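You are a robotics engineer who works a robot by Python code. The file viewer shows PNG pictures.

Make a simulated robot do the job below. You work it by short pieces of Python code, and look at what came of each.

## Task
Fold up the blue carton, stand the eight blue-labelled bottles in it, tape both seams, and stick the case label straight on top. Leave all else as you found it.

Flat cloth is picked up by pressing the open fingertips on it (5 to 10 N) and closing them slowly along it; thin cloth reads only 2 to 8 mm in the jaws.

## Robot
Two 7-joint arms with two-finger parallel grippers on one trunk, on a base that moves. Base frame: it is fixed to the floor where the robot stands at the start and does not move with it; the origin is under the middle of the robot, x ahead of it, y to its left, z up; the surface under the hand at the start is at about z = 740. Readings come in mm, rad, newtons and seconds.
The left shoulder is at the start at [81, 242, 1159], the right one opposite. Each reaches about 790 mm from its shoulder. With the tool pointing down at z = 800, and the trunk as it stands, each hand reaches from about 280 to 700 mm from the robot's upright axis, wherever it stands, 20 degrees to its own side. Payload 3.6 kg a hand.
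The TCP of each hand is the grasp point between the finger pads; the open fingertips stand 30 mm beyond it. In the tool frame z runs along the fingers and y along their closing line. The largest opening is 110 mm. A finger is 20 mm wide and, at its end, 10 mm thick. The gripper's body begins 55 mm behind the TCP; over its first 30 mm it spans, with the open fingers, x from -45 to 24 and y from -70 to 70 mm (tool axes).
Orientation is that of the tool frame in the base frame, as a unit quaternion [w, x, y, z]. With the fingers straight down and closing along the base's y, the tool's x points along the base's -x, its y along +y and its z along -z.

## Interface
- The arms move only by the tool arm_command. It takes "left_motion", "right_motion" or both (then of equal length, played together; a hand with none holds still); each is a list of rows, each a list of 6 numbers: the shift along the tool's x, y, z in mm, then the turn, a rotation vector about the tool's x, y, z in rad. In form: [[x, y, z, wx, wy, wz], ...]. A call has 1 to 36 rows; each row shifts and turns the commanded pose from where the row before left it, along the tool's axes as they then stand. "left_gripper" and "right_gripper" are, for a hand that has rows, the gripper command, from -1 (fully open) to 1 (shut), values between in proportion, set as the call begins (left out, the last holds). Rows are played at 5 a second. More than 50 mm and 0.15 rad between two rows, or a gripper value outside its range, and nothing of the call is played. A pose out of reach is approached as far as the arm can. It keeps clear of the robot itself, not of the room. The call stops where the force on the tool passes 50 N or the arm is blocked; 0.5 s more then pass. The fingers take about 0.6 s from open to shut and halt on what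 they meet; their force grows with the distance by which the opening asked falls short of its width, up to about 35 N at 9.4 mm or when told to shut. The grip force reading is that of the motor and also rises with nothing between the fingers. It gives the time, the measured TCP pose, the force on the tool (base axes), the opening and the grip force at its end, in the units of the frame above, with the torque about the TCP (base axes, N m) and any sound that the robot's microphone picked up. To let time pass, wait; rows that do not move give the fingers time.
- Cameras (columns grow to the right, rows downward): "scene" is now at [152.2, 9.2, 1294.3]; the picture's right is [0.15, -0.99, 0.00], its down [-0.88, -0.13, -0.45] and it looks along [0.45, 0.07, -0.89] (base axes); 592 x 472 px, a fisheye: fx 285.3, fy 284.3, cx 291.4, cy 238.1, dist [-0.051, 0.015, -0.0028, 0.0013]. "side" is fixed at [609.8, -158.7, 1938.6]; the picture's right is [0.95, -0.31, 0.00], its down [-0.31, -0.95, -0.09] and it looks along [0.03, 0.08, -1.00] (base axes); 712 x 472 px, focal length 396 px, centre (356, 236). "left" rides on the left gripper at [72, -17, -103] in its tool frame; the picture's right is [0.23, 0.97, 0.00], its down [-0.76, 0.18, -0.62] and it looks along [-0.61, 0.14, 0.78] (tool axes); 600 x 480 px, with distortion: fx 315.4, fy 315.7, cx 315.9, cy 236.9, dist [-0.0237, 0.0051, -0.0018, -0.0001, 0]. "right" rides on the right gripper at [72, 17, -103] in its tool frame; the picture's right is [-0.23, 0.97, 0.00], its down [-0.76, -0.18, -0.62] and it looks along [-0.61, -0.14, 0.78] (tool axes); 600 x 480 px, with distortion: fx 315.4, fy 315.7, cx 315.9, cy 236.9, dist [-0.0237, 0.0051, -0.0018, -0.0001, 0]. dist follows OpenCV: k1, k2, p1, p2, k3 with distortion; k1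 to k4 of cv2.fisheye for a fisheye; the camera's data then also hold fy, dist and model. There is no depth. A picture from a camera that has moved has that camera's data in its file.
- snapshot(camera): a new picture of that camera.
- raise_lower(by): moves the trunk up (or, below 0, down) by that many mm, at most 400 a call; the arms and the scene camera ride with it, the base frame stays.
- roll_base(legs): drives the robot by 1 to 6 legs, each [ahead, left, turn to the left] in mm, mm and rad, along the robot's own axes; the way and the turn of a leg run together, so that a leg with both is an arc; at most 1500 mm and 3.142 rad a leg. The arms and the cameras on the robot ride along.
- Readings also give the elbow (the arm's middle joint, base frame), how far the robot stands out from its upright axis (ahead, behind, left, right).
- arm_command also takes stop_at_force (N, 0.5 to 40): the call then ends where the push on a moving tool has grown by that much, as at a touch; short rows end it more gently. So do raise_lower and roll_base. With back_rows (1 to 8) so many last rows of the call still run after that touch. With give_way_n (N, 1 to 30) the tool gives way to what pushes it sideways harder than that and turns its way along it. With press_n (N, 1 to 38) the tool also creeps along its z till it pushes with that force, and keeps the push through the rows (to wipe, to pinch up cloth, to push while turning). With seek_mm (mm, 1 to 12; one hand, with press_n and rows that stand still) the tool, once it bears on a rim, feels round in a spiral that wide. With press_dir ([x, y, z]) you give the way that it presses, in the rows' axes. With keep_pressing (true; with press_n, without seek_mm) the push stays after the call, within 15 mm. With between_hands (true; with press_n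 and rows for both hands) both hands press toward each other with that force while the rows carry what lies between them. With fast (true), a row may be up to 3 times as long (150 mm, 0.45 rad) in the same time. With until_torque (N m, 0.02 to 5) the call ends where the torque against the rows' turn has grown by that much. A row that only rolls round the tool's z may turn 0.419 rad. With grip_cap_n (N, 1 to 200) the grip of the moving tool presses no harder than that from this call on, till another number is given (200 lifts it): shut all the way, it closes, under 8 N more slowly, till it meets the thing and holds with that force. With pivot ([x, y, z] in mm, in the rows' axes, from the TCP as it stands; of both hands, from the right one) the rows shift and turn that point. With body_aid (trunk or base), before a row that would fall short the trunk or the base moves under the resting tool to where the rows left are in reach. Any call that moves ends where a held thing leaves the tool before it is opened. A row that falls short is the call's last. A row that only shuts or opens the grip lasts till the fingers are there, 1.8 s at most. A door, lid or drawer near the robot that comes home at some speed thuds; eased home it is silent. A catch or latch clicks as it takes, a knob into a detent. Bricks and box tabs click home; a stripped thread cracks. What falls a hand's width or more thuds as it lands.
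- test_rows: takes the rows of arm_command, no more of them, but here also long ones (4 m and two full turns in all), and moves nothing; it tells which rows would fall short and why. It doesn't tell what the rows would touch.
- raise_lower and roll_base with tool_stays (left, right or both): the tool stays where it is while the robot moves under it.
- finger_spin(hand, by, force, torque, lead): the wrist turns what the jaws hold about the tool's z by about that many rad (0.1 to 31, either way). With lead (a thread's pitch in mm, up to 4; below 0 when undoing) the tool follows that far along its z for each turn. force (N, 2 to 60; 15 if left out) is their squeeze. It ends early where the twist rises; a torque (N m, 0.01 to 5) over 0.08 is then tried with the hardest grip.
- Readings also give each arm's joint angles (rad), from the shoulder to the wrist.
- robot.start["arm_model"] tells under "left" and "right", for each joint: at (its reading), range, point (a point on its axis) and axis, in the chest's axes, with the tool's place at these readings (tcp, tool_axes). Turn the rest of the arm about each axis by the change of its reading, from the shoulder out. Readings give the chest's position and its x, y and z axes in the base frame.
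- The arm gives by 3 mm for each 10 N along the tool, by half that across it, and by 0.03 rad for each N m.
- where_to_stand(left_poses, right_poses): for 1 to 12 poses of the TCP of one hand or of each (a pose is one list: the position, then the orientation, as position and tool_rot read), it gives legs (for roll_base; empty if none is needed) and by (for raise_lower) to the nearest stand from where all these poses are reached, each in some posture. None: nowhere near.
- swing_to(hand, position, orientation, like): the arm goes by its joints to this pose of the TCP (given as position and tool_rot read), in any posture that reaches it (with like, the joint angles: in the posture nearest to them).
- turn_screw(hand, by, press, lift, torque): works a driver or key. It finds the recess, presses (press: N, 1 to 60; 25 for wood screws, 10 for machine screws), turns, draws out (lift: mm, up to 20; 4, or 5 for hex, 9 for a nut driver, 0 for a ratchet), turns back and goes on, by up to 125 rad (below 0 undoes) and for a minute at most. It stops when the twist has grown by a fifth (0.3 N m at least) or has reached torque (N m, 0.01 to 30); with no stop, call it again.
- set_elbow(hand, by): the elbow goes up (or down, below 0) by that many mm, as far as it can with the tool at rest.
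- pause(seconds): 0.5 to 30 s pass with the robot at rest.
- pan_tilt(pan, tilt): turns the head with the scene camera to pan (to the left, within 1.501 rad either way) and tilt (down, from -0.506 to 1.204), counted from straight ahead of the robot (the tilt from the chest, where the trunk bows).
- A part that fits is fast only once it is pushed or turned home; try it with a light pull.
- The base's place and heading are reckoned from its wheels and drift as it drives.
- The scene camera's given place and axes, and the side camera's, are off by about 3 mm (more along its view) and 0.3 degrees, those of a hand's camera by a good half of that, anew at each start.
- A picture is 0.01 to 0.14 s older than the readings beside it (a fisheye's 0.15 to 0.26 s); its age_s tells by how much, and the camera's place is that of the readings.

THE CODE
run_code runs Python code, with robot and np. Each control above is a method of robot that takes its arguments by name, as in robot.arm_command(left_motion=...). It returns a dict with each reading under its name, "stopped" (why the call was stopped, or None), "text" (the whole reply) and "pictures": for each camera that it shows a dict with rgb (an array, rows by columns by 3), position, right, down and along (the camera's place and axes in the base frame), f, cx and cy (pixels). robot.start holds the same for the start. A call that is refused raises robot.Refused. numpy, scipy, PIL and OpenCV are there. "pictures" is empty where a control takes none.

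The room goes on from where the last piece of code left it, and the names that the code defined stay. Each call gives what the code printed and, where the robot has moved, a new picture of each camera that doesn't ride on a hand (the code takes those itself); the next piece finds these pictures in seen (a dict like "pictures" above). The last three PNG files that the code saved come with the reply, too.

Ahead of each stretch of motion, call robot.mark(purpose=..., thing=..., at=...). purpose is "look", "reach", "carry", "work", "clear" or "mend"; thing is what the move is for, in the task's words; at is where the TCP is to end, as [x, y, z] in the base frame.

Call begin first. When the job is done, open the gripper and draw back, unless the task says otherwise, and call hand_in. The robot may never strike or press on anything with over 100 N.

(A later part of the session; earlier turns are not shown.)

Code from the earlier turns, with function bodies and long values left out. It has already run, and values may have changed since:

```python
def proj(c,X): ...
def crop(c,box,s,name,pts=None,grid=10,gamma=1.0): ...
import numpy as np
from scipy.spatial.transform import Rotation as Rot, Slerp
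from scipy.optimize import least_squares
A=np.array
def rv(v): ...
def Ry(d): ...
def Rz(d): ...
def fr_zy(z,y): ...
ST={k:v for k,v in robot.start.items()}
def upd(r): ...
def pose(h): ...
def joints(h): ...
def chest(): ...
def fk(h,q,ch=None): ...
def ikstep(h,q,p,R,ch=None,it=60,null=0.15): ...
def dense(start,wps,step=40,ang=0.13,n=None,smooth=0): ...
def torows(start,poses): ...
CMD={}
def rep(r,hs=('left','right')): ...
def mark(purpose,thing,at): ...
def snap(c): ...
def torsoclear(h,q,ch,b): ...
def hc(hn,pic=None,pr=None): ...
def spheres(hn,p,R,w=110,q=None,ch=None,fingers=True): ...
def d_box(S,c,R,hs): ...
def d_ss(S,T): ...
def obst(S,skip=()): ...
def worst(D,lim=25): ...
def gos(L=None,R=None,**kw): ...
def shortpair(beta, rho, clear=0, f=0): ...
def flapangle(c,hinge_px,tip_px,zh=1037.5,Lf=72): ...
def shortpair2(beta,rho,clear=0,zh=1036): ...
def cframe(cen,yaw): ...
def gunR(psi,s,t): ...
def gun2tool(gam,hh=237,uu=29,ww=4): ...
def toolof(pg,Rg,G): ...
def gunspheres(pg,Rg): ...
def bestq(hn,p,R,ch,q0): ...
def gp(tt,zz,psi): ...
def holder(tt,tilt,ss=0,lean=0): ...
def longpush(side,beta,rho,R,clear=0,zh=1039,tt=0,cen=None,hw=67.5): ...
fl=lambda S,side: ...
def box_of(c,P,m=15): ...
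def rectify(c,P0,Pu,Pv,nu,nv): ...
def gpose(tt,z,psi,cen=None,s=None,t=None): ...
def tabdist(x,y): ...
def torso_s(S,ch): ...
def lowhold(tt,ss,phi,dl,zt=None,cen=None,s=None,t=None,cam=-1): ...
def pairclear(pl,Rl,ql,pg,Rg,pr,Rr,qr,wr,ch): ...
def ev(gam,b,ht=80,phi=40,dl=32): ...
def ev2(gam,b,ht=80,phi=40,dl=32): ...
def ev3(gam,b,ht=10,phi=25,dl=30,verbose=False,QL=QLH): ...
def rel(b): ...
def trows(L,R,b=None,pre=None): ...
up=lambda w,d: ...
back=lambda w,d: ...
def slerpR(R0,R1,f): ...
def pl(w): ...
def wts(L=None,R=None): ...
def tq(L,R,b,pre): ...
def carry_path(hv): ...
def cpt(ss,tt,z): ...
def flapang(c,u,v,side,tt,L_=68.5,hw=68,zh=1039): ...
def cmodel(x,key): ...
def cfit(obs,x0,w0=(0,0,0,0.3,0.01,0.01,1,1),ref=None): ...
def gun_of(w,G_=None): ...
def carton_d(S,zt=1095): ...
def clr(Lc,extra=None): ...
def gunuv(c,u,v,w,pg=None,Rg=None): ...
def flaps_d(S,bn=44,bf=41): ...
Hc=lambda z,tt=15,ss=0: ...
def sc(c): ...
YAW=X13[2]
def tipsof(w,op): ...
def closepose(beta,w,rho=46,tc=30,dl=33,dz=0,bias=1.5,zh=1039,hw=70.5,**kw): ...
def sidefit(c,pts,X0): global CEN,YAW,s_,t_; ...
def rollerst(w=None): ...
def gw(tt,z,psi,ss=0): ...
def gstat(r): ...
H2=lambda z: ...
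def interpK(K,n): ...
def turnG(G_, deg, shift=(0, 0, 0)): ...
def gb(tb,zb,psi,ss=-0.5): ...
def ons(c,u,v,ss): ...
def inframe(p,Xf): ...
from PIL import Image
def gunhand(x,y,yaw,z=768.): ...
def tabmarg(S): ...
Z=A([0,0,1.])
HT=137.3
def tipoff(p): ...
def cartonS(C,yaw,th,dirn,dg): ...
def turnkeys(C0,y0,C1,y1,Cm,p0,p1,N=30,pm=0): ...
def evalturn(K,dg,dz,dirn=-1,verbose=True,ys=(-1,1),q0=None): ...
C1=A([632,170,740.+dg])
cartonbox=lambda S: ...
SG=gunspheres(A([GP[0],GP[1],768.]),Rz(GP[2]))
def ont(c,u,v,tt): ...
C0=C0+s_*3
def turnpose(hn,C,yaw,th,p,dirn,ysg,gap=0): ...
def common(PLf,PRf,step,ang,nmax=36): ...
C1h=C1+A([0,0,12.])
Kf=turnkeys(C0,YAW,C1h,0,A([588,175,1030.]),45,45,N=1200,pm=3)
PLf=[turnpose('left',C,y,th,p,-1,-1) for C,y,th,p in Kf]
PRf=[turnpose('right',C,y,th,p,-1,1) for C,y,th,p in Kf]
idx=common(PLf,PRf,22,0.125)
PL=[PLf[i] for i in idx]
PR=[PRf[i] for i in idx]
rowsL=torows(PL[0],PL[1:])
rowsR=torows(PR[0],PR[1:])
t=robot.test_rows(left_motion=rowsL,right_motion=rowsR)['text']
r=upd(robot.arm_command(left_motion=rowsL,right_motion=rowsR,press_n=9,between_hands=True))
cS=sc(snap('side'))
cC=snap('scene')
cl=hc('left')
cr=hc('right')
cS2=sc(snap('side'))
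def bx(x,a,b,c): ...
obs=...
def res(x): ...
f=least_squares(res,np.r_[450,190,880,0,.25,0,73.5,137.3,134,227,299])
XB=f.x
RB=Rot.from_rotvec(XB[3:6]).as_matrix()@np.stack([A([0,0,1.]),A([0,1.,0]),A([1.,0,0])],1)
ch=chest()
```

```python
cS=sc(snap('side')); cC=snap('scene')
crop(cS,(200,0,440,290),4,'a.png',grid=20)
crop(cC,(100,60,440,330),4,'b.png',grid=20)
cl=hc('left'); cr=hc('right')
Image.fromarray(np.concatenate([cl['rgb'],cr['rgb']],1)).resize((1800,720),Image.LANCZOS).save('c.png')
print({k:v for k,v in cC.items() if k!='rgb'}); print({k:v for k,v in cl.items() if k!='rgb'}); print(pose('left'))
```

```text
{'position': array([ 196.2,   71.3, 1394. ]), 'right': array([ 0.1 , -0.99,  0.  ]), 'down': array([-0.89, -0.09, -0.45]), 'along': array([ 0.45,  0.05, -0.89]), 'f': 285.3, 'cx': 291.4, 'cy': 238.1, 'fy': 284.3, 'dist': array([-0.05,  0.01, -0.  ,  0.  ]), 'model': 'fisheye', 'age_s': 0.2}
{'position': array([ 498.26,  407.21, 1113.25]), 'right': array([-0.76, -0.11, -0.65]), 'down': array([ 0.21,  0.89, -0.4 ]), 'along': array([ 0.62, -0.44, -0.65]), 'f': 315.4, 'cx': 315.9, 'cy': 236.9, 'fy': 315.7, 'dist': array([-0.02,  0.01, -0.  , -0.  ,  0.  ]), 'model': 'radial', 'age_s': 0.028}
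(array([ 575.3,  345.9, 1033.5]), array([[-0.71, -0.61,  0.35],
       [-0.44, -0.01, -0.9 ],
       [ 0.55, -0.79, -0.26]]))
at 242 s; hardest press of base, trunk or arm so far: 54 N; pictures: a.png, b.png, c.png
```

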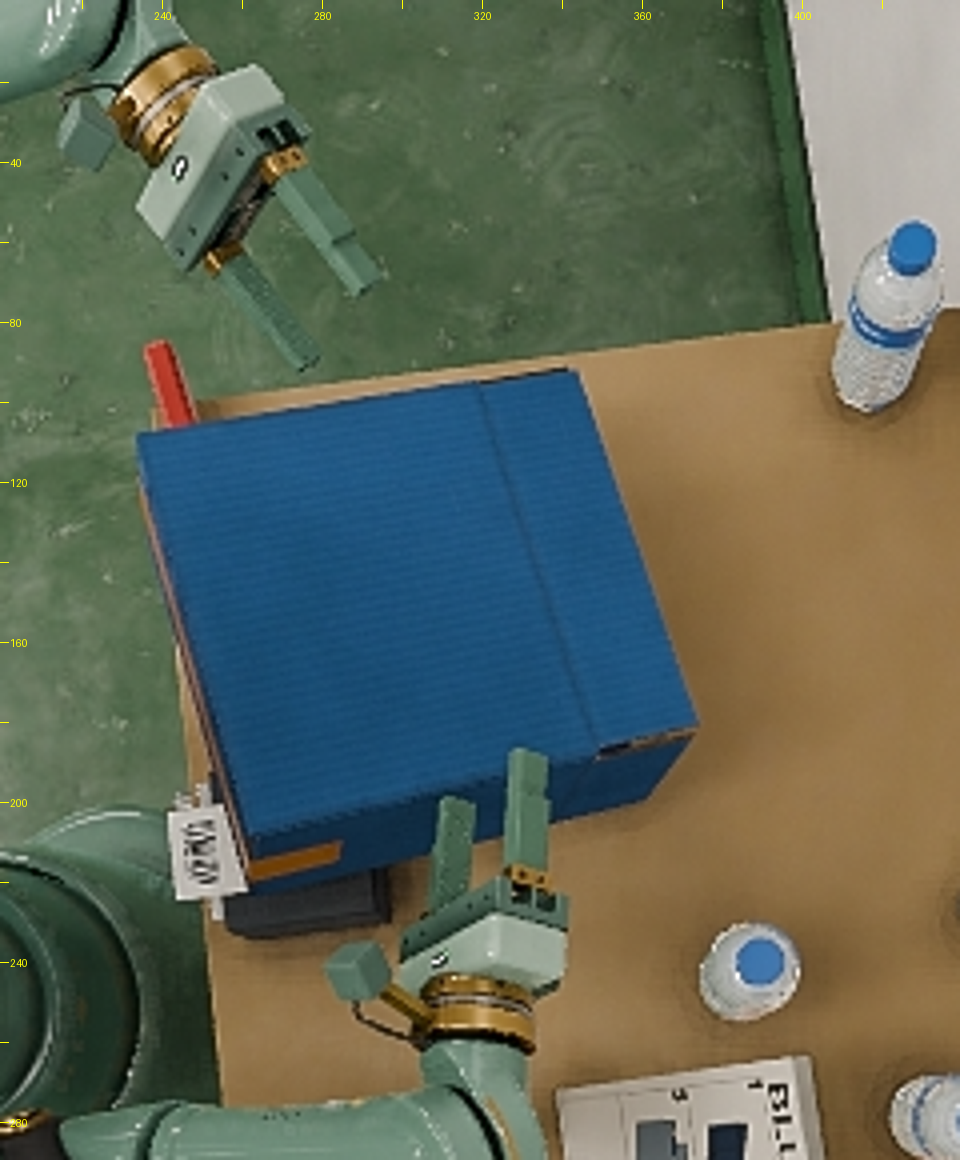

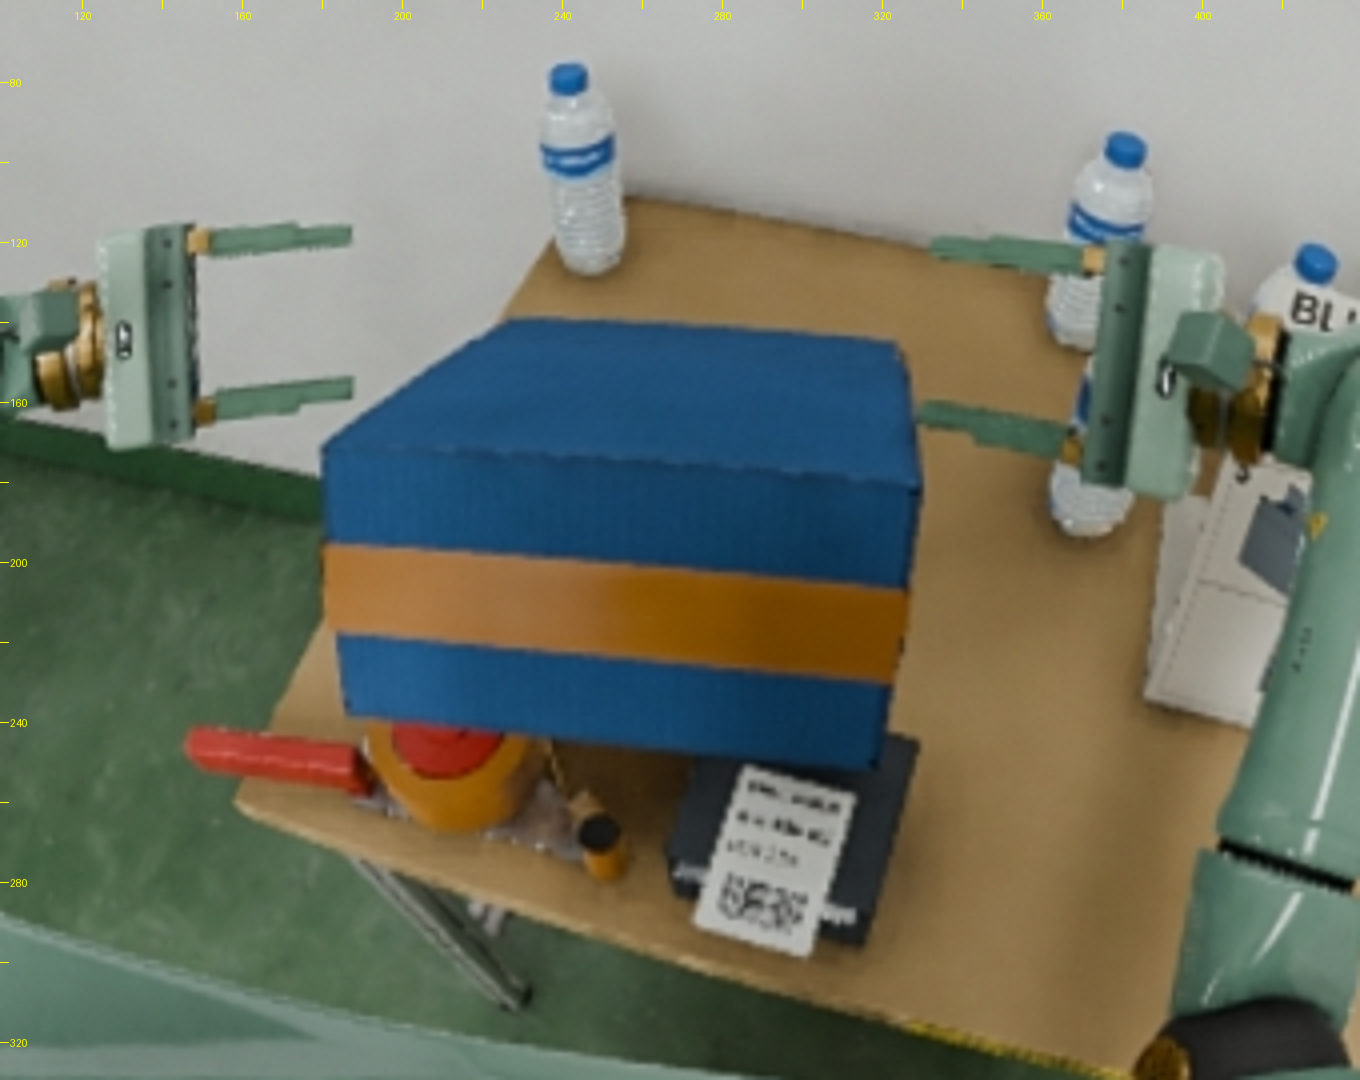

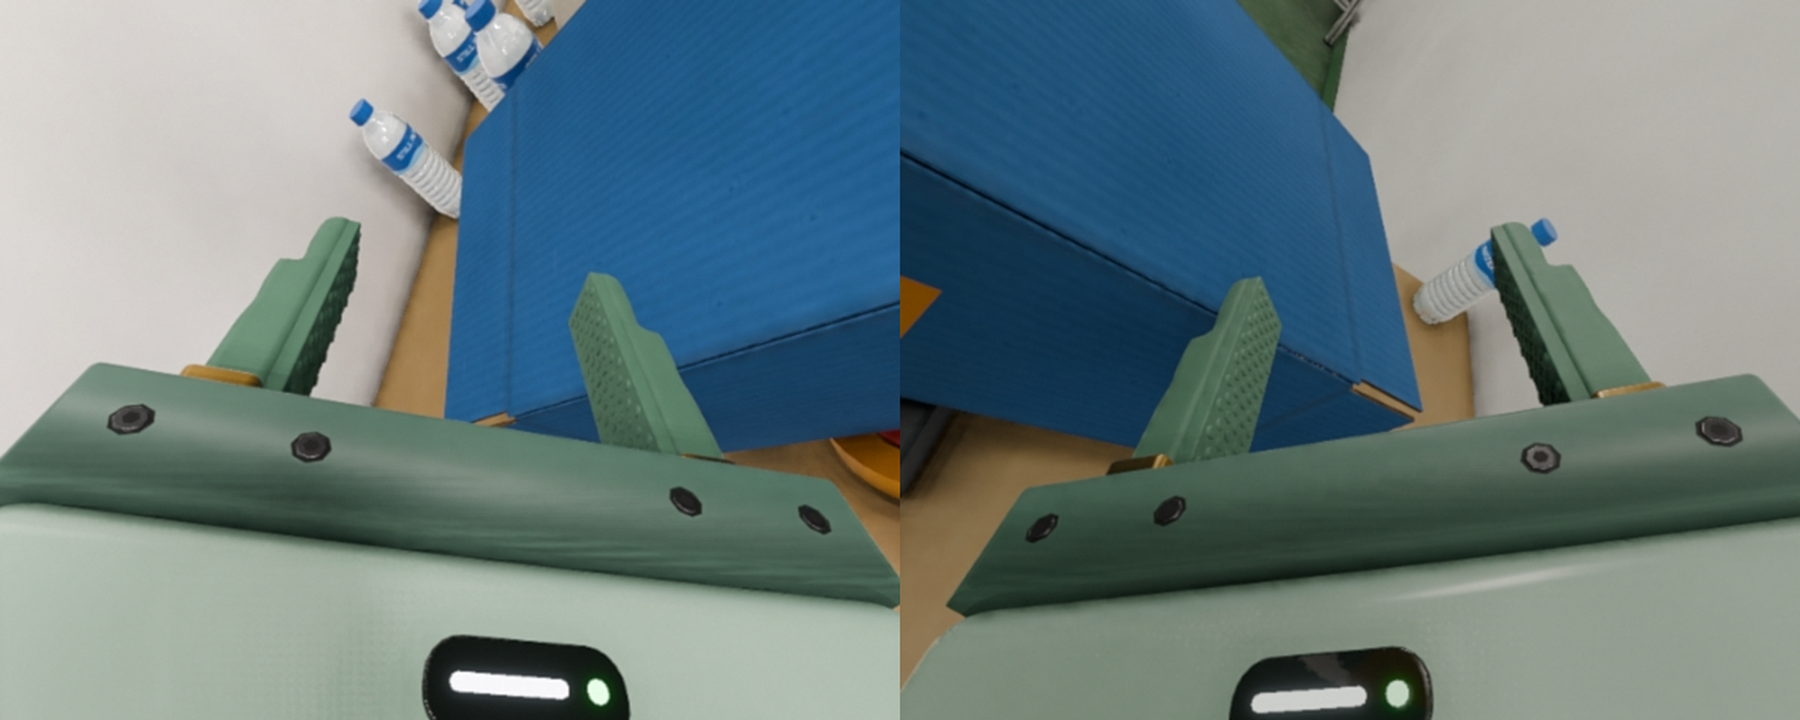

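```python
obs2=[(cS,)+o[1:] for o in obs[:6]]+[(cl,)+o[1:] for o in obs[12:15]]+[(cr,)+o[1:] for o in obs[15:]]
def fitbox(obs,x0):
    def res(x): return np.r_[np.concatenate([(proj(c,bx(x,*k))[0]-A(uv)) for c,k,uv in obs]),(x[6:]-A([73.5,137.3,134,227,299]))*.5]
    f=least_squares(res,x0); X=f.x
    print(X,np.degrees(X[3:6])); print(f.fun[:2*len(obs)].reshape(-1,2).T)
    for k in((-1,1,0),(-1,-1,0),(-1,1,2),(-1,-1,2),(1,1,0),(1,-1,0)): print(k,bx(X,*k))
    return X
x0=np.r_[450,190,880,0,.25,0,73.5,137.3,134,227,299]
XB=fitbox(obs2,x0)
XB_s=fitbox(obs2[:6],x0)
XB_c=fitbox([(cC,)+o[1:] for o in obs[6:12]],x0)
print(cS['age_s'],cr['age_s'])
```

```text
[418.2  179.19 898.63  -0.09   0.22  -0.02  73.5  137.52 131.09 226.81 297.88] [-5.24 12.37 -1.17]
[[-0.68 -0.05 -1.07 -0.59  0.3  -0.98 -0.51 -0.02  0.48 -0.02  0.31  0.01]
 [ 0.69 -0.13 -1.14 -0.4  -0.5  -0.8  -1.15  1.95 -0.7   1.08 -0.72  1.45]]
(-1, 1, 0) [403.85 309.62 814.37]
(-1, -1, 0) [400.97  35.77 839.9 ]
(-1, 1, 2) [694.69 294.24 751.52]
(-1, -1, 2) [691.95  33.2  775.86]
(1, 1, 0) [435.44 322.62 957.35]
(1, -1, 0) [432.56  48.77 982.88]
[418.37 177.69 902.56  -0.11   0.24  -0.02  73.5  137.92 133.6  227.42 298.57] [-6.14 13.57 -1.25]
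[[-0.26  0.2  -0.48  0.1   0.54 -0.11]
 [ 0.4  -0.49 -0.3  -0.1   0.01  0.5 ]]
(-1, 1, 0) [402.29 307.18 816.56]
(-1, -1, 0) [399.84  32.99 846.5 ]
(-1, 1, 2) [692.43 292.7  747.44]
(-1, -1, 2) [690.05  27.09 776.44]
(1, 1, 0) [436.9  322.39 958.61]
(1, -1, 0) [434.45  48.2  988.56]
[464.6  175.88 950.53   0.01   0.56  -0.    73.14 137.37 133.69 227.   299.19] [ 0.63 32.34 -0.17]
[[-0.63 -0.35  0.95  0.47 -0.33 -0.14]
 [-0.25  0.02 -0.47  0.51 -0.17  0.35]]
(-1, 1, 0) [426.27 314.06 890.07]
(-1, -1, 0) [424.68  39.34 887.41]
(-1, 1, 2) [679.04 310.47 729.99]
(-1, -1, 2) [677.49  43.1  727.41]
(1, 1, 0) [ 504.52  312.42 1013.65]
(1, -1, 0) [ 502.93   37.69 1011.  ]
0.049 0.05
at 242 s; hardest press of base, trunk or arm so far: 54 N; pictures: none, as the robot has not moved
```

```python
ch=chest()
q=A([0.925,-0.15,-0.01,0.74,1.28,-1.87,2.22])
for null in(0,0.15):
    qq=q.copy()
    for P in PR[1:15]: qq,_,_=ikstep('right',qq,P[0],P[1],ch,null=null)
    print(null,qq)
print(joints('right'))
mark('mend','blue carton',pose('right')[0])
r=upd(robot.set_elbow(hand='right',by=130)); CMD.clear(); rep(r); print(ST['right_elbow'],ST['left_elbow'])
cS=sc(snap('side')); cC=snap('scene')
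crop(cS,(200,0,440,290),4,'a.png',grid=20)
crop(cC,(100,60,440,330),4,'b.png',grid=20)
cl=hc('left'); cr=hc('right')
Image.fromarray(np.concatenate([cl['rgb'],cr['rgb']],1)).resize((1800,720),Image.LANCZOS).save('c.png')
```

```text
0 [ 0.44 -0.31  0.26  1.66  1.73 -2.01  1.38]
0.15 [ 0.46  0.26 -0.32  1.66  1.91 -1.23  1.21]
[ 0.42 -0.23  0.14  1.75  1.61 -1.94  1.72]
t 244.1 stopped: None the right upper arm leant on something, up to 13 N:  hardest press of base, trunk or arm so far: 54 N stops so far: 2, the hardest at 52 N
  left [576.2, 345.0, 1034.0] F [-0.4, 0.8, 0.1] T [0.02, -0.03, -0.02] open 69.8 0.0 q [ 0.28  0.77 -0.    1.62  2.38 -1.43  1.37]
  right [581.2, 2.8, 1034.0] F [0.2, -0.5, -0.9] T [0.02, 0.03, -0.01] open 70.1 0.1 q [ 0.99  0.74 -1.22  1.75  2.14 -0.46  1.3 ]
[317.2, -376.1, 1113.1] [220.9, 520.4, 1039.3]
at 244 s; hardest press of base, trunk or arm so far: 54 N; pictures: scene, side, a.png, b.png, c.png
```

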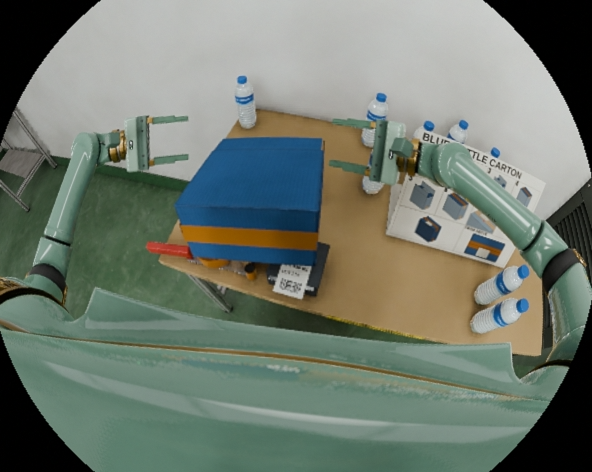

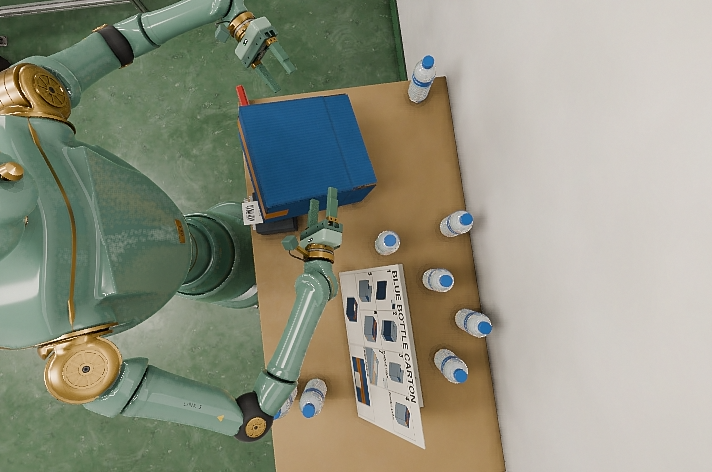

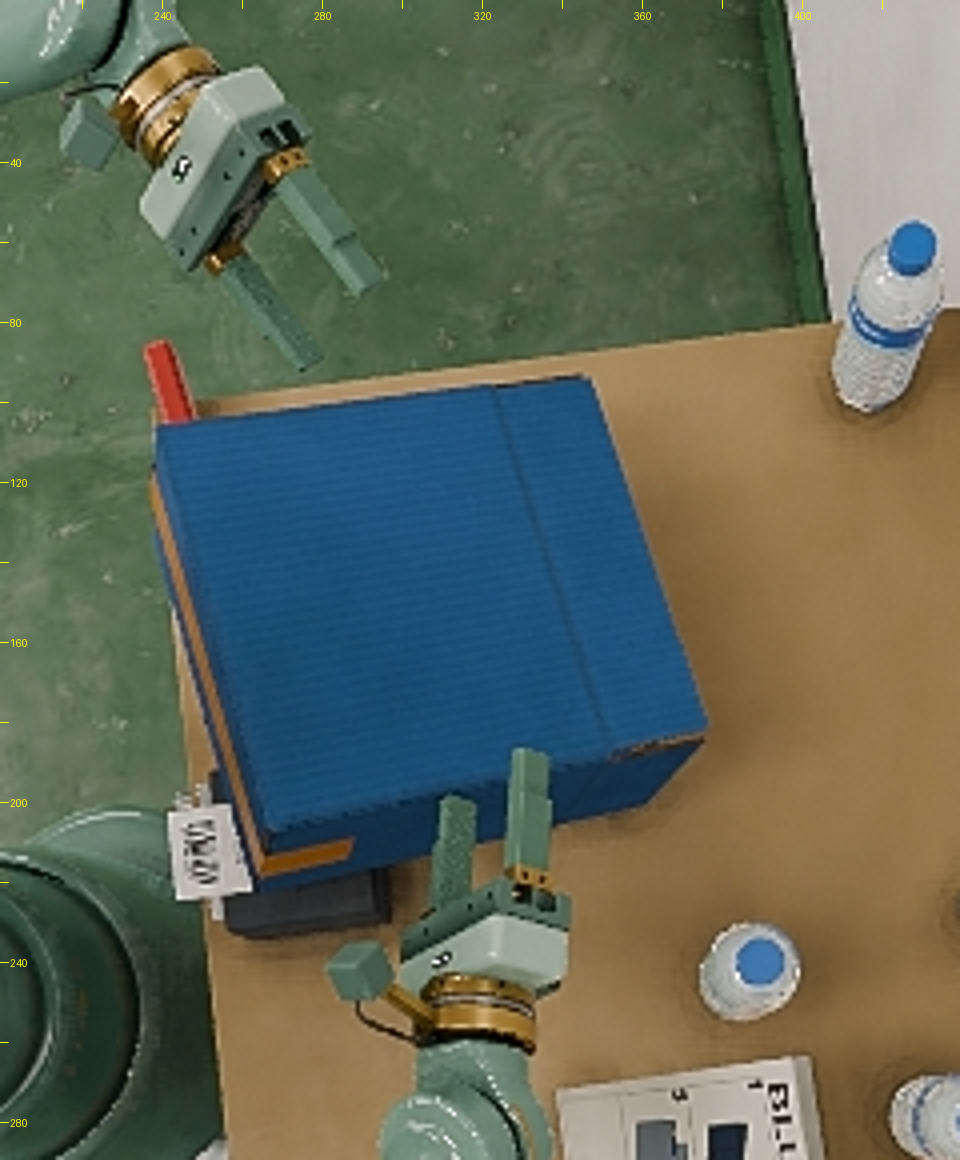

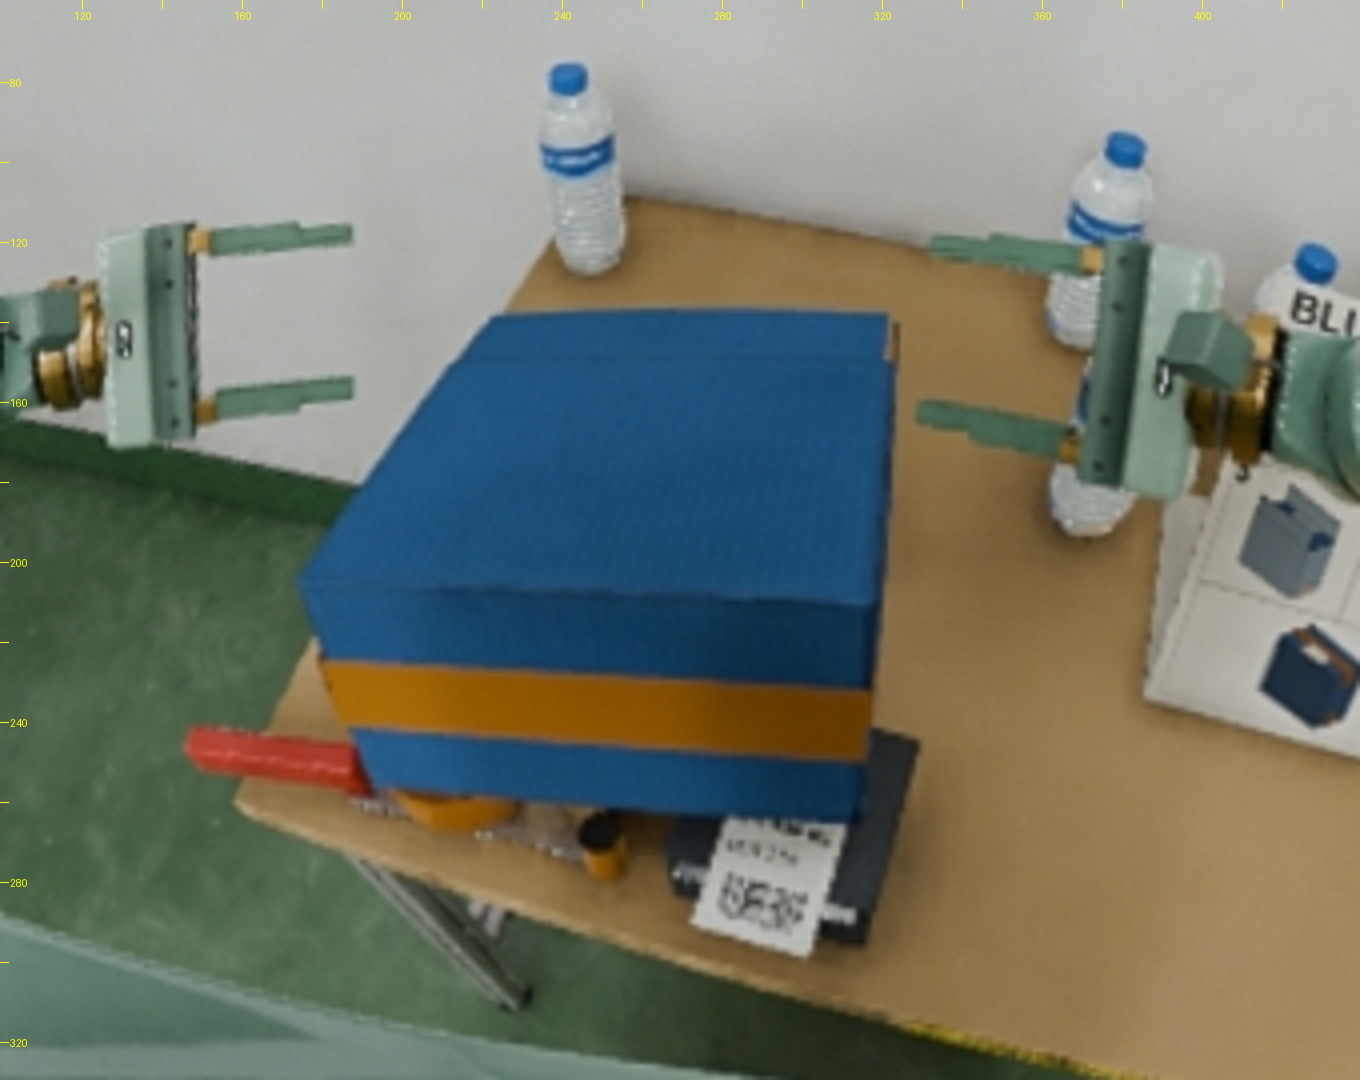

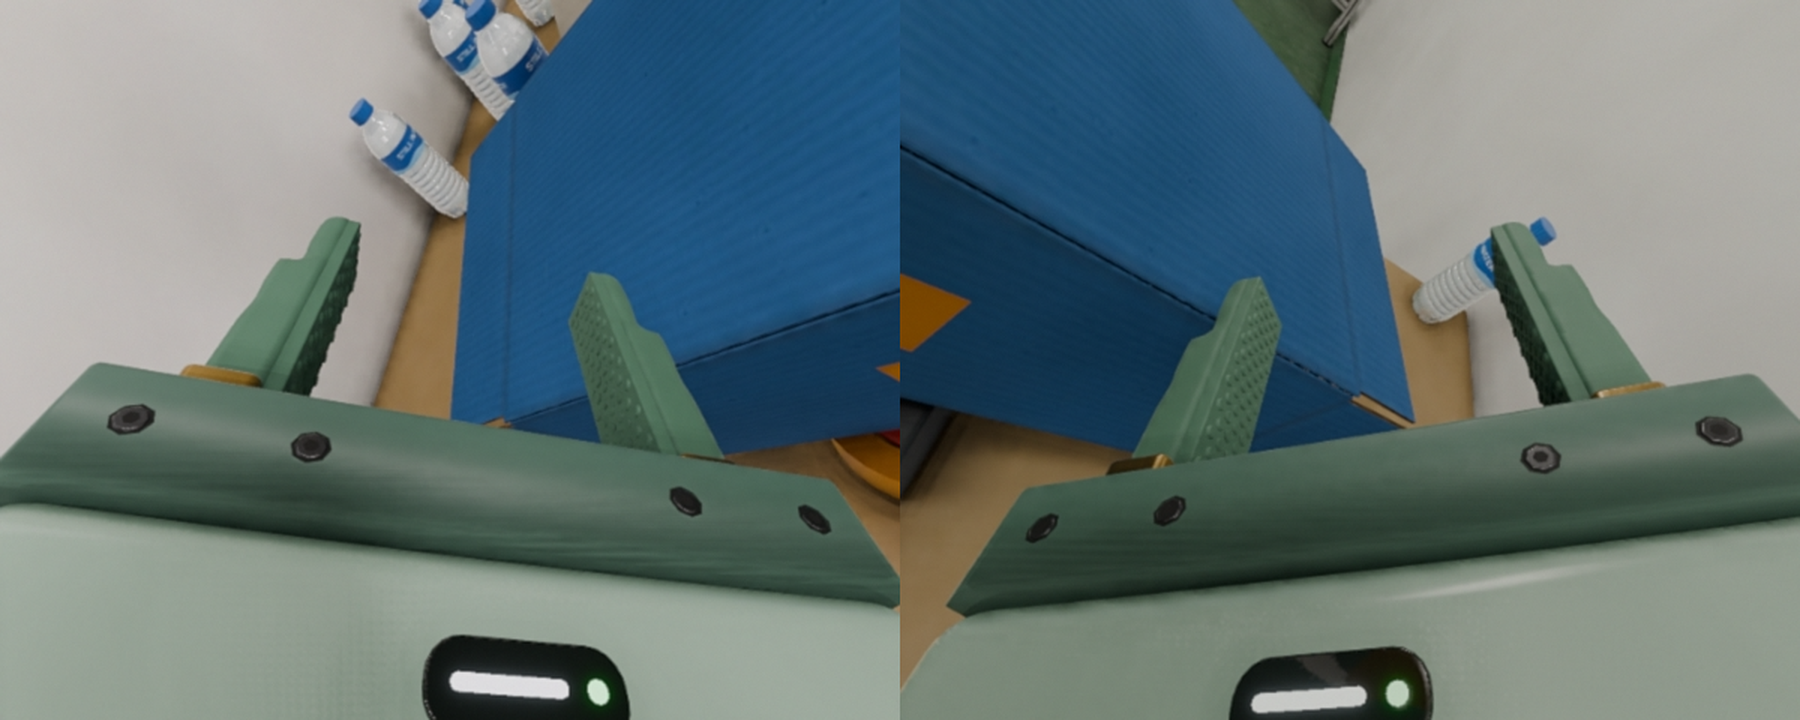

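```python
obs=[(cS,(1,1,0),(239.5,106)),(cS,(1,-1,0),(267.75,207)),(cS,(1,1,1),(323.25,96.3)),(cS,(1,-1,1),(353,189.25)),(cS,(1,1,2),(347,93.75)),(cS,(1,-1,2),(377,182.25)),
 (cC,(1,1,0),(174.75,205.25)),(cC,(1,-1,0),(318,210.25)),(cC,(-1,1,0),(192.75,258.25)),(cC,(-1,-1,0),(315.5,265.5)),(cC,(1,1,2),(223,139.25)),(cC,(1,-1,2),(322,138.25)),
 (cl,(1,1,1),(510/1.5,421/1.5)),(cl,(1,-1,2),(472/1.5,153/1.5)),
 (cr,(1,-1,1),(454/1.5,397/1.5)),(cr,(1,-1,2),(515/1.5,422/1.5)),(cr,(1,1,2),(465/1.5,171/1.5))]
XB=fitbox(obs,x0)
_=fitbox(obs[:6],x0); _=fitbox(obs[6:12],x0)
RB=Rot.from_rotvec(XB[3:6]).as_matrix()@np.stack([A([0,0,1.]),A([0,1.,0]),A([1.,0,0])],1); print(RB)
```

```text
[429.48 181.16 914.05  -0.08   0.32  -0.02  72.02 136.47 133.09 224.97 297.4 ] [-4.8  18.43 -1.26]
[[-0.49 -0.5  -0.45 -0.3   0.69  0.22 -0.74  1.66  1.19  2.4   1.33  2.54 -0.44  1.22  1.29 -1.22 -0.35]
 [-0.82 -1.72 -1.23 -1.88 -0.56 -1.27  0.84  1.25 -1.47  1.6  -0.7   0.04 -0.01  0.96 -1.45  0.87  0.32]]
(-1, 1, 0) [407.8  311.45 834.27]
(-1, -1, 0) [405.57  39.52 857.67]
(-1, 1, 2) [689.86 297.71 740.95]
(-1, -1, 2) [687.68  32.53 763.77]
(1, 1, 0) [453.4  322.8  970.44]
(1, -1, 0) [451.17  50.87 993.84]
[427.3  181.12 905.23  -0.07   0.33  -0.02  73.5  137.44 134.24 227.09 298.76] [-3.77 18.89 -1.16]
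[[-0.27  0.18 -0.16 -0.03  0.44 -0.15]
 [ 0.15 -0.01 -0.33 -0.42  0.32  0.31]]
(-1, 1, 0) [404.73 313.74 826.51]
(-1, -1, 0) [402.22  39.5  845.18]
(-1, 1, 2) [687.31 301.39 730.27]
(-1, -1, 2) [684.86  33.55 748.5 ]
(1, 1, 0) [452.38 322.75 965.28]
(1, -1, 0) [449.87  48.51 983.95]
[434.23 184.34 906.66  -0.07   0.33  -0.01  73.63 136.46 133.72 227.   299.48] [-4.25 18.88 -0.44]
[[-0.65 -0.04  0.87  0.48 -0.46 -0.24]
 [ 0.24 -0.24 -1.2   0.78 -0.08  0.49]]
(-1, 1, 0) [409.78 315.15 827.09]
(-1, -1, 0) [411.03  42.99 847.3 ]
(-1, 1, 2) [693.15 306.54 730.55]
(-1, -1, 2) [694.38  39.84 750.35]
(1, 1, 0) [457.43 325.69 966.03]
(1, -1, 0) [458.69  53.53 986.23]
[[ 0.32  0.01  0.95]
 [ 0.08  1.   -0.03]
 [ 0.95 -0.09 -0.31]]
at 244 s; hardest press of base, trunk or arm so far: 54 N; pictures: none, as the robot has not moved
```

```python
from scipy.interpolate import PchipInterpolator as PI
XB[:3]=A([430,181.5,909.]); XB[3:6]=np.radians([-4.3,18.7,-1.0])
RB=Rot.from_rotvec(XB[3:6]).as_matrix()@np.stack([A([0,0,1.]),A([0,1.,0]),A([1.,0,0])],1)
def Rnom(th):
    Rr=rv(A([0,1.,0])*np.radians(-th)); return np.stack([Rr@A([1.,0,0]),A([0,1.,0]),Rr@(-Z)],1)
th0=71.3; Rc0=RB@Rnom(th0).T; print(np.degrees(Rot.from_matrix(Rc0).as_rotvec()))
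def hp(hn,C,F,p,gap=0):
    e1,t,w=F.T; sg=1 if hn=='left' else -1
    z=-sg*t*np.cos(np.radians(p))+w*np.sin(np.radians(p)); R=fr_zy(z,-sg*e1)
    return C+sg*t*(HT+1.5+gap+9.5*abs(np.sin(np.radians(p))))-30*z,R
dg=142
Cg=XB[:3]+RB[:,2]*dg; print(Cg)
C1=A([632,170,740.+dg])
def keys2(N,p0=22,p1=45,Cm=A([597,170,1015.]),hov=12):
    th=PI([0,.1,.3,.78,.9,1],[th0,th0,th0+17,170,180,180])
    xy=PI([0,.04,.3,.62,.93,1],[Cg[:2],Cg[:2],Cm[:2],Cm[:2],C1[:2],C1[:2]])
    z=PI([0,.1,.3,.62,.78,.9,1],[Cg[2],Cg[2]+40,Cm[2]-15,Cm[2],Cm[2]-25,C1[2]+hov+40,C1[2]+hov])
    pp=PI([0,.15,.45,.58,.88,1],[p0,p0,12,0,-p1,-p1]); cc=PI([0,.05,.3,1],[1,1,0,0])
    w=Rot.from_matrix(Rc0).as_rotvec()
    return [(np.r_[xy(f),z(f)],rv(w*cc(f))@Rnom(float(th(f))),float(pp(f))) for f in np.linspace(0,1,N+1)]
def boxS(C,F):
    P=[C+F@A([a,b,c]) for a in(-73,0,73) for b in np.linspace(-137,137,7) for c in np.linspace(-dg,299-dg,12)]
    return np.c_[A(P),np.zeros(len(P))]
def sim0(hn,q,P,ch,null=0):
    out=[]
    for p,R in P:
        q,ep,er=ikstep(hn,q,p,R,ch,null=null); out.append((q,ep,er))
    return out
def boxd(S,C,F): return d_box(S,C+F[:,2]*(149.5-dg),F*A([1,1,np.linalg.det(F)]),A([73.5,137.3,149.5]))
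K2=keys2(24); ch=chest(); b=ST['robot x, y, heading']
print('carton',[(round(S[:,2].min()),round(obst(S)['disp']),round(d_ss(S,SG))) for S in [boxS(C,F) for C,F,p in K2]])
AP={}
for hn in('left','right'):
    sg=1 if hn=='left' else -1
    Pg=hp(hn,Cg,RB,22,gap=18); p_,R_=pose(hn)
    AP[hn]=[(p_+A([-5,sg*28,-25]),slerpR(R_,Pg[1],.3)),(Pg[0]+A([0,sg*8,40]),Pg[1]),Pg,hp(hn,Cg,RB,22,gap=2)]
    E=dense(pose(hn),AP[hn],25,.1,None,25)
    P=E+[hp(hn,C,F,p) for C,F,p in K2]
    o=sim0(hn,joints(hn),P,ch)
    for i,((pp,RR),x) in enumerate(zip(P,o)):
        S=spheres(hn,pp,RR,70,x[0],ch); D=obst(S,('gun',)); D['gun']=d_ss(S,SG)
        if i<len(E): D['carton']=boxd(S,Cg,RB)
        if i<len(E) or i%2==0: print(hn[0],i-len(E),x[0],'%.1f'%x[1],'elb',fk(hn,x[0],ch)[2][3].round(),'torso',round(torsoclear(hn,x[0],ch,b)),worst(D,45))
```

```text
[-4.39  0.01 -0.29]
[564.49 177.34 863.61]
carton [(734, 2, 4), (750, 14, 17), (767, 29, 34), (789, 48, 55), (821, 72, 81), (858, 94, 106), (893, 110, 125), (919, 115, 131), (924, 109, 124), (913, 98, 113), (901, 86, 101), (888, 73, 89), (877, 63, 80), (867, 63, 77), (860, 73, 82), (856, 84, 93), (853, 79, 94), (848, 81, 91), (842, 61, 78), (835, 49, 64), (821, 45, 50), (803, 55, 42), (785, 60, 39), (768, 60, 37), (752, 60, 38)]
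l -9 [ 0.26  0.73  0.03  1.54  2.43 -1.49  1.25] 0.0 elb [ 218.  513. 1034.] torso 241 {'carton': 42}
l -8 [ 0.24  0.7   0.06  1.46  2.48 -1.55  1.13] 0.0 elb [ 215.  505. 1026.] torso 234 {'carton': 31}
l -7 [ 0.23  0.65  0.08  1.39  2.5  -1.6   1.03] 0.0 elb [ 214.  494. 1017.] torso 226 {'carton': 21}
l -6 [ 0.24  0.6   0.09  1.31  2.52 -1.65  0.93] 0.0 elb [ 215.  483. 1009.] torso 218 {'carton': 22}
l -5 [ 0.25  0.56  0.09  1.21  2.55 -1.71  0.82] 0.0 elb [ 219.  472. 1002.] torso 210 {'carton': 23}
l -4 [ 0.27  0.52  0.1   1.1   2.57 -1.77  0.72] 0.0 elb [226. 462. 998.] torso 203 {'carton': 24}
l -3 [ 0.31  0.49  0.09  0.97  2.59 -1.83  0.64] 0.0 elb [236. 452. 996.] torso 198 {'carton': 24}
l -2 [ 0.34  0.46  0.09  0.87  2.57 -1.86  0.58] 0.0 elb [245. 444. 995.] torso 193 {'carton': 19}
l -1 [ 0.34  0.43  0.08  0.87  2.54 -1.83  0.55] 0.0 elb [245. 435. 990.] torso 186 {'gun': 39, 'carton': 4}
l 1 [ 0.3   0.44  0.08  0.98  2.54 -1.79  0.6 ] 0.0 elb [234. 439. 988.] torso 187 {}
l 3 [ 0.26  0.48  0.09  1.16  2.51 -1.71  0.69] 0.0 elb [225. 449. 991.] torso 193 {}
l 5 [ 0.28  0.5   0.11  1.32  2.48 -1.65  0.73] 0.0 elb [228. 456. 996.] torso 200 {}
l 7 [ 0.33  0.5   0.13  1.34  2.51 -1.7   0.66] 0.0 elb [ 242.  456. 1000.] torso 202 {}
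l 9 [ 0.39  0.48  0.14  1.25  2.59 -1.83  0.51] 0.0 elb [ 258.  449. 1003.] torso 200 {}
l 11 [ 0.48  0.45  0.14  1.13  2.68 -2.02  0.32] 0.0 elb [ 280.  441. 1010.] torso 200 {}
l 13 [ 0.6   0.46  0.1   0.99  2.77 -2.25  0.14] 0.0 elb [ 310.  440. 1029.] torso 206 {}
l 15 [ 0.72  0.47  0.05  0.92  2.79 -2.46 -0.01] 0.0 elb [ 335.  441. 1050.] torso 214 {}
l 17 [ 0.81  0.47  0.01  0.96  2.64 -2.59 -0.13] 0.0 elb [ 353.  440. 1067.] torso 217 {}
l 19 [ 0.83  0.42  0.05  1.07  2.36 -2.64 -0.24] 0.0 elb [ 361.  425. 1066.] torso 209 {}
l 21 [ 0.79  0.27  0.23  1.13  1.99 -2.64 -0.45] 0.0 elb [ 359.  388. 1046.] torso 185 {}
l 23 [ 0.79  0.2   0.34  1.03  1.75 -2.56 -0.67] 0.0 elb [ 362.  370. 1042.] torso 173 {}
r -8 [ 0.89  0.75 -1.13  1.72  2.21 -0.52  1.13] 0.0 elb [ 299. -378. 1094.] torso 225 {'carton': 40}
r -7 [ 0.79  0.74 -1.06  1.7   2.25 -0.55  0.99] 0.0 elb [ 285. -376. 1078.] torso 226 {'carton': 40}
r -6 [ 0.71  0.72 -1.    1.67  2.26 -0.57  0.85] 0.0 elb [ 274. -369. 1061.] torso 223 {'carton': 39}
r -5 [ 0.63  0.68 -0.94  1.63  2.28 -0.6   0.71] 0.0 elb [ 262. -359. 1044.] torso 218 {'carton': 36}
r -4 [ 0.55  0.63 -0.89  1.58  2.3  -0.63  0.57] 0.0 elb [ 251. -347. 1028.] torso 210 {'carton': 33}
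r -3 [ 0.5   0.58 -0.85  1.51  2.33 -0.68  0.46] 0.0 elb [ 244. -334. 1014.] torso 202 {'carton': 28}
r -2 [ 0.48  0.53 -0.83  1.44  2.34 -0.7   0.4 ] 0.0 elb [ 242. -320. 1005.] torso 194 {'carton': 20}
r -1 [ 0.48  0.48 -0.84  1.4   2.33 -0.7   0.37] 0.0 elb [ 244. -306.  999.] torso 185 {'carton': 4}
r 0 [ 0.48  0.47 -0.84  1.4   2.32 -0.69  0.37] 0.0 elb [ 245. -305.  999.] torso 184 {}
r 2 [ 0.53  0.54 -0.89  1.51  2.28 -0.63  0.48] 0.0 elb [ 252. -322. 1011.] torso 194 {}
r 4 [ 0.57  0.56 -0.86  1.55  2.3  -0.64  0.5 ] 0.0 elb [ 261. -328. 1020.] torso 200 {}
r 6 [ 0.58  0.53 -0.77  1.54  2.36 -0.73  0.39] 0.0 elb [ 267. -322. 1020.] torso 200 {}
r 8 [ 0.57  0.47 -0.69  1.48  2.43 -0.87  0.23] 0.0 elb [ 270. -308. 1013.] torso 193 {}
r 10 [ 0.58  0.4  -0.62  1.39  2.5  -1.06  0.02] 0.0 elb [ 277. -290. 1009.] torso 181 {}
r 12 [ 0.63  0.34 -0.57  1.27  2.55 -1.28 -0.19] 0.0 elb [ 294. -274. 1013.] torso 173 {}
r 14 [ 0.73  0.31 -0.58  1.17  2.55 -1.49 -0.37] 0.0 elb [ 319. -266. 1030.] torso 174 {'card': 42}
r 16 [ 0.86  0.32 -0.64  1.14  2.45 -1.62 -0.47] 0.0 elb [ 345. -267. 1056.] torso 183 {'card': 44}
r 18 [ 0.97  0.32 -0.73  1.15  2.25 -1.67 -0.51] 0.0 elb [ 367. -266. 1082.] torso 188 {}
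r 20 [ 1.01  0.3  -0.8   1.17  2.02 -1.64 -0.55] 0.0 elb [ 374. -260. 1089.] torso 186 {}
r 22 [ 0.96  0.27 -0.8   1.12  1.9  -1.55 -0.69] 0.0 elb [ 368. -250. 1076.] torso 177 {}
r 24 [ 0.93  0.24 -0.79  1.02  1.86 -1.51 -0.79] 0.0 elb [ 364. -239. 1067.] torso 169 {'card': 34, 'B1': 35}
at 244 s; hardest press of base, trunk or arm so far: 54 N; pictures: none, as the robot has not moved
```

```python
def keys2(N,p0=22,p1=45,Cm=A([597,170,1015.]),hov=12,fz=.58,f12=.45):
    th=PI([0,.1,.3,.78,.9,1],[th0,th0,th0+17,170,180,180])
    xy=PI([0,.04,.3,.62,.93,1],[Cg[:2],Cg[:2],Cm[:2],Cm[:2],C1[:2],C1[:2]])
    z=PI([0,.1,.3,.62,.78,.9,1],[Cg[2],Cg[2]+40,Cm[2]-15,Cm[2],Cm[2]-25,C1[2]+hov+40,C1[2]+hov])
    pp=PI([0,.15,f12,fz,.88,1],[p0,p0,12,0,-p1,-p1]); cc=PI([0,.05,.3,1],[1,1,0,0])
    w=Rot.from_matrix(Rc0).as_rotvec()
    return [(np.r_[xy(f),z(f)],rv(w*cc(f))@Rnom(float(th(f))),float(pp(f))) for f in np.linspace(0,1,N+1)]
E0={hn:dense(pose(hn),AP[hn],25,.1,None,25) for hn in AP}
for Cm in([597,170,1015.],[597,150,1015.],[590,150,1045.],[590,170,1060.]):
  for f12,fz in((.45,.58),(.36,.46),(.3,.4)):
    K2=keys2(24,Cm=A(Cm),fz=fz,f12=f12); s=''
    for hn in('left','right'):
        P=E0[hn]+[hp(hn,C,F,p) for C,F,p in K2]; o=sim0(hn,joints(hn),P,ch); Q=A([x[0] for x in o])
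        D={}
        for (pp,RR),x in zip(P,o):
            for k,v in obst(spheres(hn,pp,RR,70,x[0],ch),('gun',)).items(): D[k]=min(D.get(k,1e9),v)
        s+=' %s q5 %.2f q6 %.2f q4 %.2f err %.1f %s'%(hn[0],Q[:,4].max(),Q[:,5].min(),Q[:,3].min(),max(x[1] for x in o),worst(D,45))
    print(Cm,fz,s)
```

```text
[597, 170, 1015.0] 0.58  l q5 2.79 q6 -2.65 q4 0.87 err 0.0 {} r q5 2.56 q6 -1.67 q4 1.02 err 0.0 {'card': 34, 'B1': 35}
[597, 170, 1015.0] 0.46  l q5 2.84 q6 -2.84 q4 0.80 err 7.2 {} r q5 2.63 q6 -1.76 q4 1.02 err 0.0 {'card': 29, 'B1': 35}
[597, 170, 1015.0] 0.4  l q5 2.84 q6 -2.84 q4 0.69 err 25.1 {} r q5 2.69 q6 -1.82 q4 0.94 err 0.0 {'card': 21, 'B1': 35}
[597, 150, 1015.0] 0.58  l q5 2.73 q6 -2.59 q4 0.87 err 0.0 {} r q5 2.60 q6 -1.70 q4 1.02 err 0.0 {'card': 34, 'B1': 35}
[597, 150, 1015.0] 0.46  l q5 2.83 q6 -2.77 q4 0.87 err 0.1 {} r q5 2.67 q6 -1.80 q4 1.02 err 0.0 {'card': 26, 'B1': 35}
[597, 150, 1015.0] 0.4  l q5 2.84 q6 -2.84 q4 0.78 err 9.2 {} r q5 2.72 q6 -1.87 q4 0.94 err 0.0 {'card': 18, 'B1': 35}
[590, 150, 1045.0] 0.58  l q5 2.76 q6 -2.62 q4 0.87 err 0.1 {} r q5 2.58 q6 -1.71 q4 1.02 err 0.0 {'card': 34, 'B1': 35}
[590, 150, 1045.0] 0.46  l q5 2.84 q6 -2.84 q4 0.87 err 3.1 {} r q5 2.66 q6 -1.79 q4 1.02 err 0.0 {'card': 34, 'B1': 35}
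[590, 150, 1045.0] 0.4  l q5 2.84 q6 -2.78 q4 0.87 err 17.3 {} r q5 2.71 q6 -1.84 q4 1.02 err 0.0 {'card': 34, 'B1': 35}
[590, 170, 1060.0] 0.58  l q5 2.83 q6 -2.72 q4 0.87 err 0.1 {} r q5 2.53 q6 -1.70 q4 1.02 err 0.0 {'card': 34, 'B1': 35}
[590, 170, 1060.0] 0.46  l q5 2.84 q6 -2.70 q4 0.87 err 19.3 {} r q5 2.62 q6 -1.76 q4 1.02 err 0.0 {'card': 34, 'B1': 35}
[590, 170, 1060.0] 0.4  l q5 2.84 q6 -2.59 q4 0.87 err 35.9 {} r q5 2.68 q6 -1.81 q4 1.02 err 0.0 {'card': 34, 'B1': 35}
at 244 s; hardest press of base, trunk or arm so far: 54 N; pictures: none, as the robot has not moved
```

```python
for Cm in([597,150,1015.],[600,150,1000.]):
  for f12,fz in((.55,.66),(.62,.72)):
    K2=keys2(24,Cm=A(Cm),fz=fz,f12=f12); s=''
    for hn in('left','right'):
        P=E0[hn]+[hp(hn,C,F,p) for C,F,p in K2]; o=sim0(hn,joints(hn),P,ch); Q=A([x[0] for x in o])
        D={}
        for (pp,RR),x in zip(P,o):
            for k,v in obst(spheres(hn,pp,RR,70,x[0],ch),('gun',)).items(): D[k]=min(D.get(k,1e9),v)
        s+=' %s q5 %.2f q6 %.2f q4 %.2f err %.1f %s'%(hn[0],Q[:,4].max(),Q[:,5].min(),Q[:,3].min(),max(x[1] for x in o),worst(D,45))
    print(Cm,fz,s)
mark('mend','blue carton',AP['left'][-1][0])
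r=gos(L=AP['left'],R=AP['right'],step=25,ang=.1,smooth=25)
print(ST['left_elbow'],ST['right_elbow'])
cl=hc('left'); cr=hc('right')
Image.fromarray(np.concatenate([cl['rgb'],cr['rgb']],1)).resize((1800,720),Image.LANCZOS).save('c.png')
```

```text
[597, 150, 1015.0] 0.66  l q5 2.72 q6 -2.53 q4 0.87 err 0.0 {} r q5 2.59 q6 -1.66 q4 1.02 err 0.0 {'card': 34, 'B1': 35}
[597, 150, 1015.0] 0.72  l q5 2.74 q6 -2.50 q4 0.87 err 0.0 {} r q5 2.60 q6 -1.64 q4 1.02 err 0.1 {'card': 28, 'B1': 35}
[600, 150, 1000.0] 0.66  l q5 2.71 q6 -2.51 q4 0.87 err 0.2 {} r q5 2.60 q6 -1.66 q4 1.02 err 0.0 {'card': 27, 'B1': 35}
[600, 150, 1000.0] 0.72  l q5 2.74 q6 -2.49 q4 0.79 err 0.0 {} r q5 2.62 q6 -1.66 q4 1.00 err 0.1 {'card': 18, 'B1': 35}
test 9 rows: every row is in reach
t 246.9 stopped: None left joints allow a turn about the tool's z of: [4.014, -2.618] right joints allow a turn about the tool's z of: [2.967, -3.665] hardest press of base, trunk or arm so far: 54 N stops so far: 2, the hardest at 52 N
  left [554.8, 349.1, 853.4] F [-0.6, 0.3, 0.5] T [0.04, 0.01, 0.02] open 69.8 0.1 q [ 0.34  0.44  0.06  0.86  2.57 -1.83  0.53]
  right [553.0, 7.0, 879.3] F [-0.3, 0.1, 0.0] T [0.04, 0.01, -0.01] open 70.1 0.0 q [ 0.46  0.47 -0.82  1.41  2.31 -0.7   0.38]
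   err left [ 0.1  -0.24 -0.64] 0.009
   err right [ 0.02  0.99 -1.07] 0.003
[246.6, 434.4, 991.0] [240.8, -307.1, 995.0]
at 247 s; hardest press of base, trunk or arm so far: 54 N; pictures: scene, side, c.png
```

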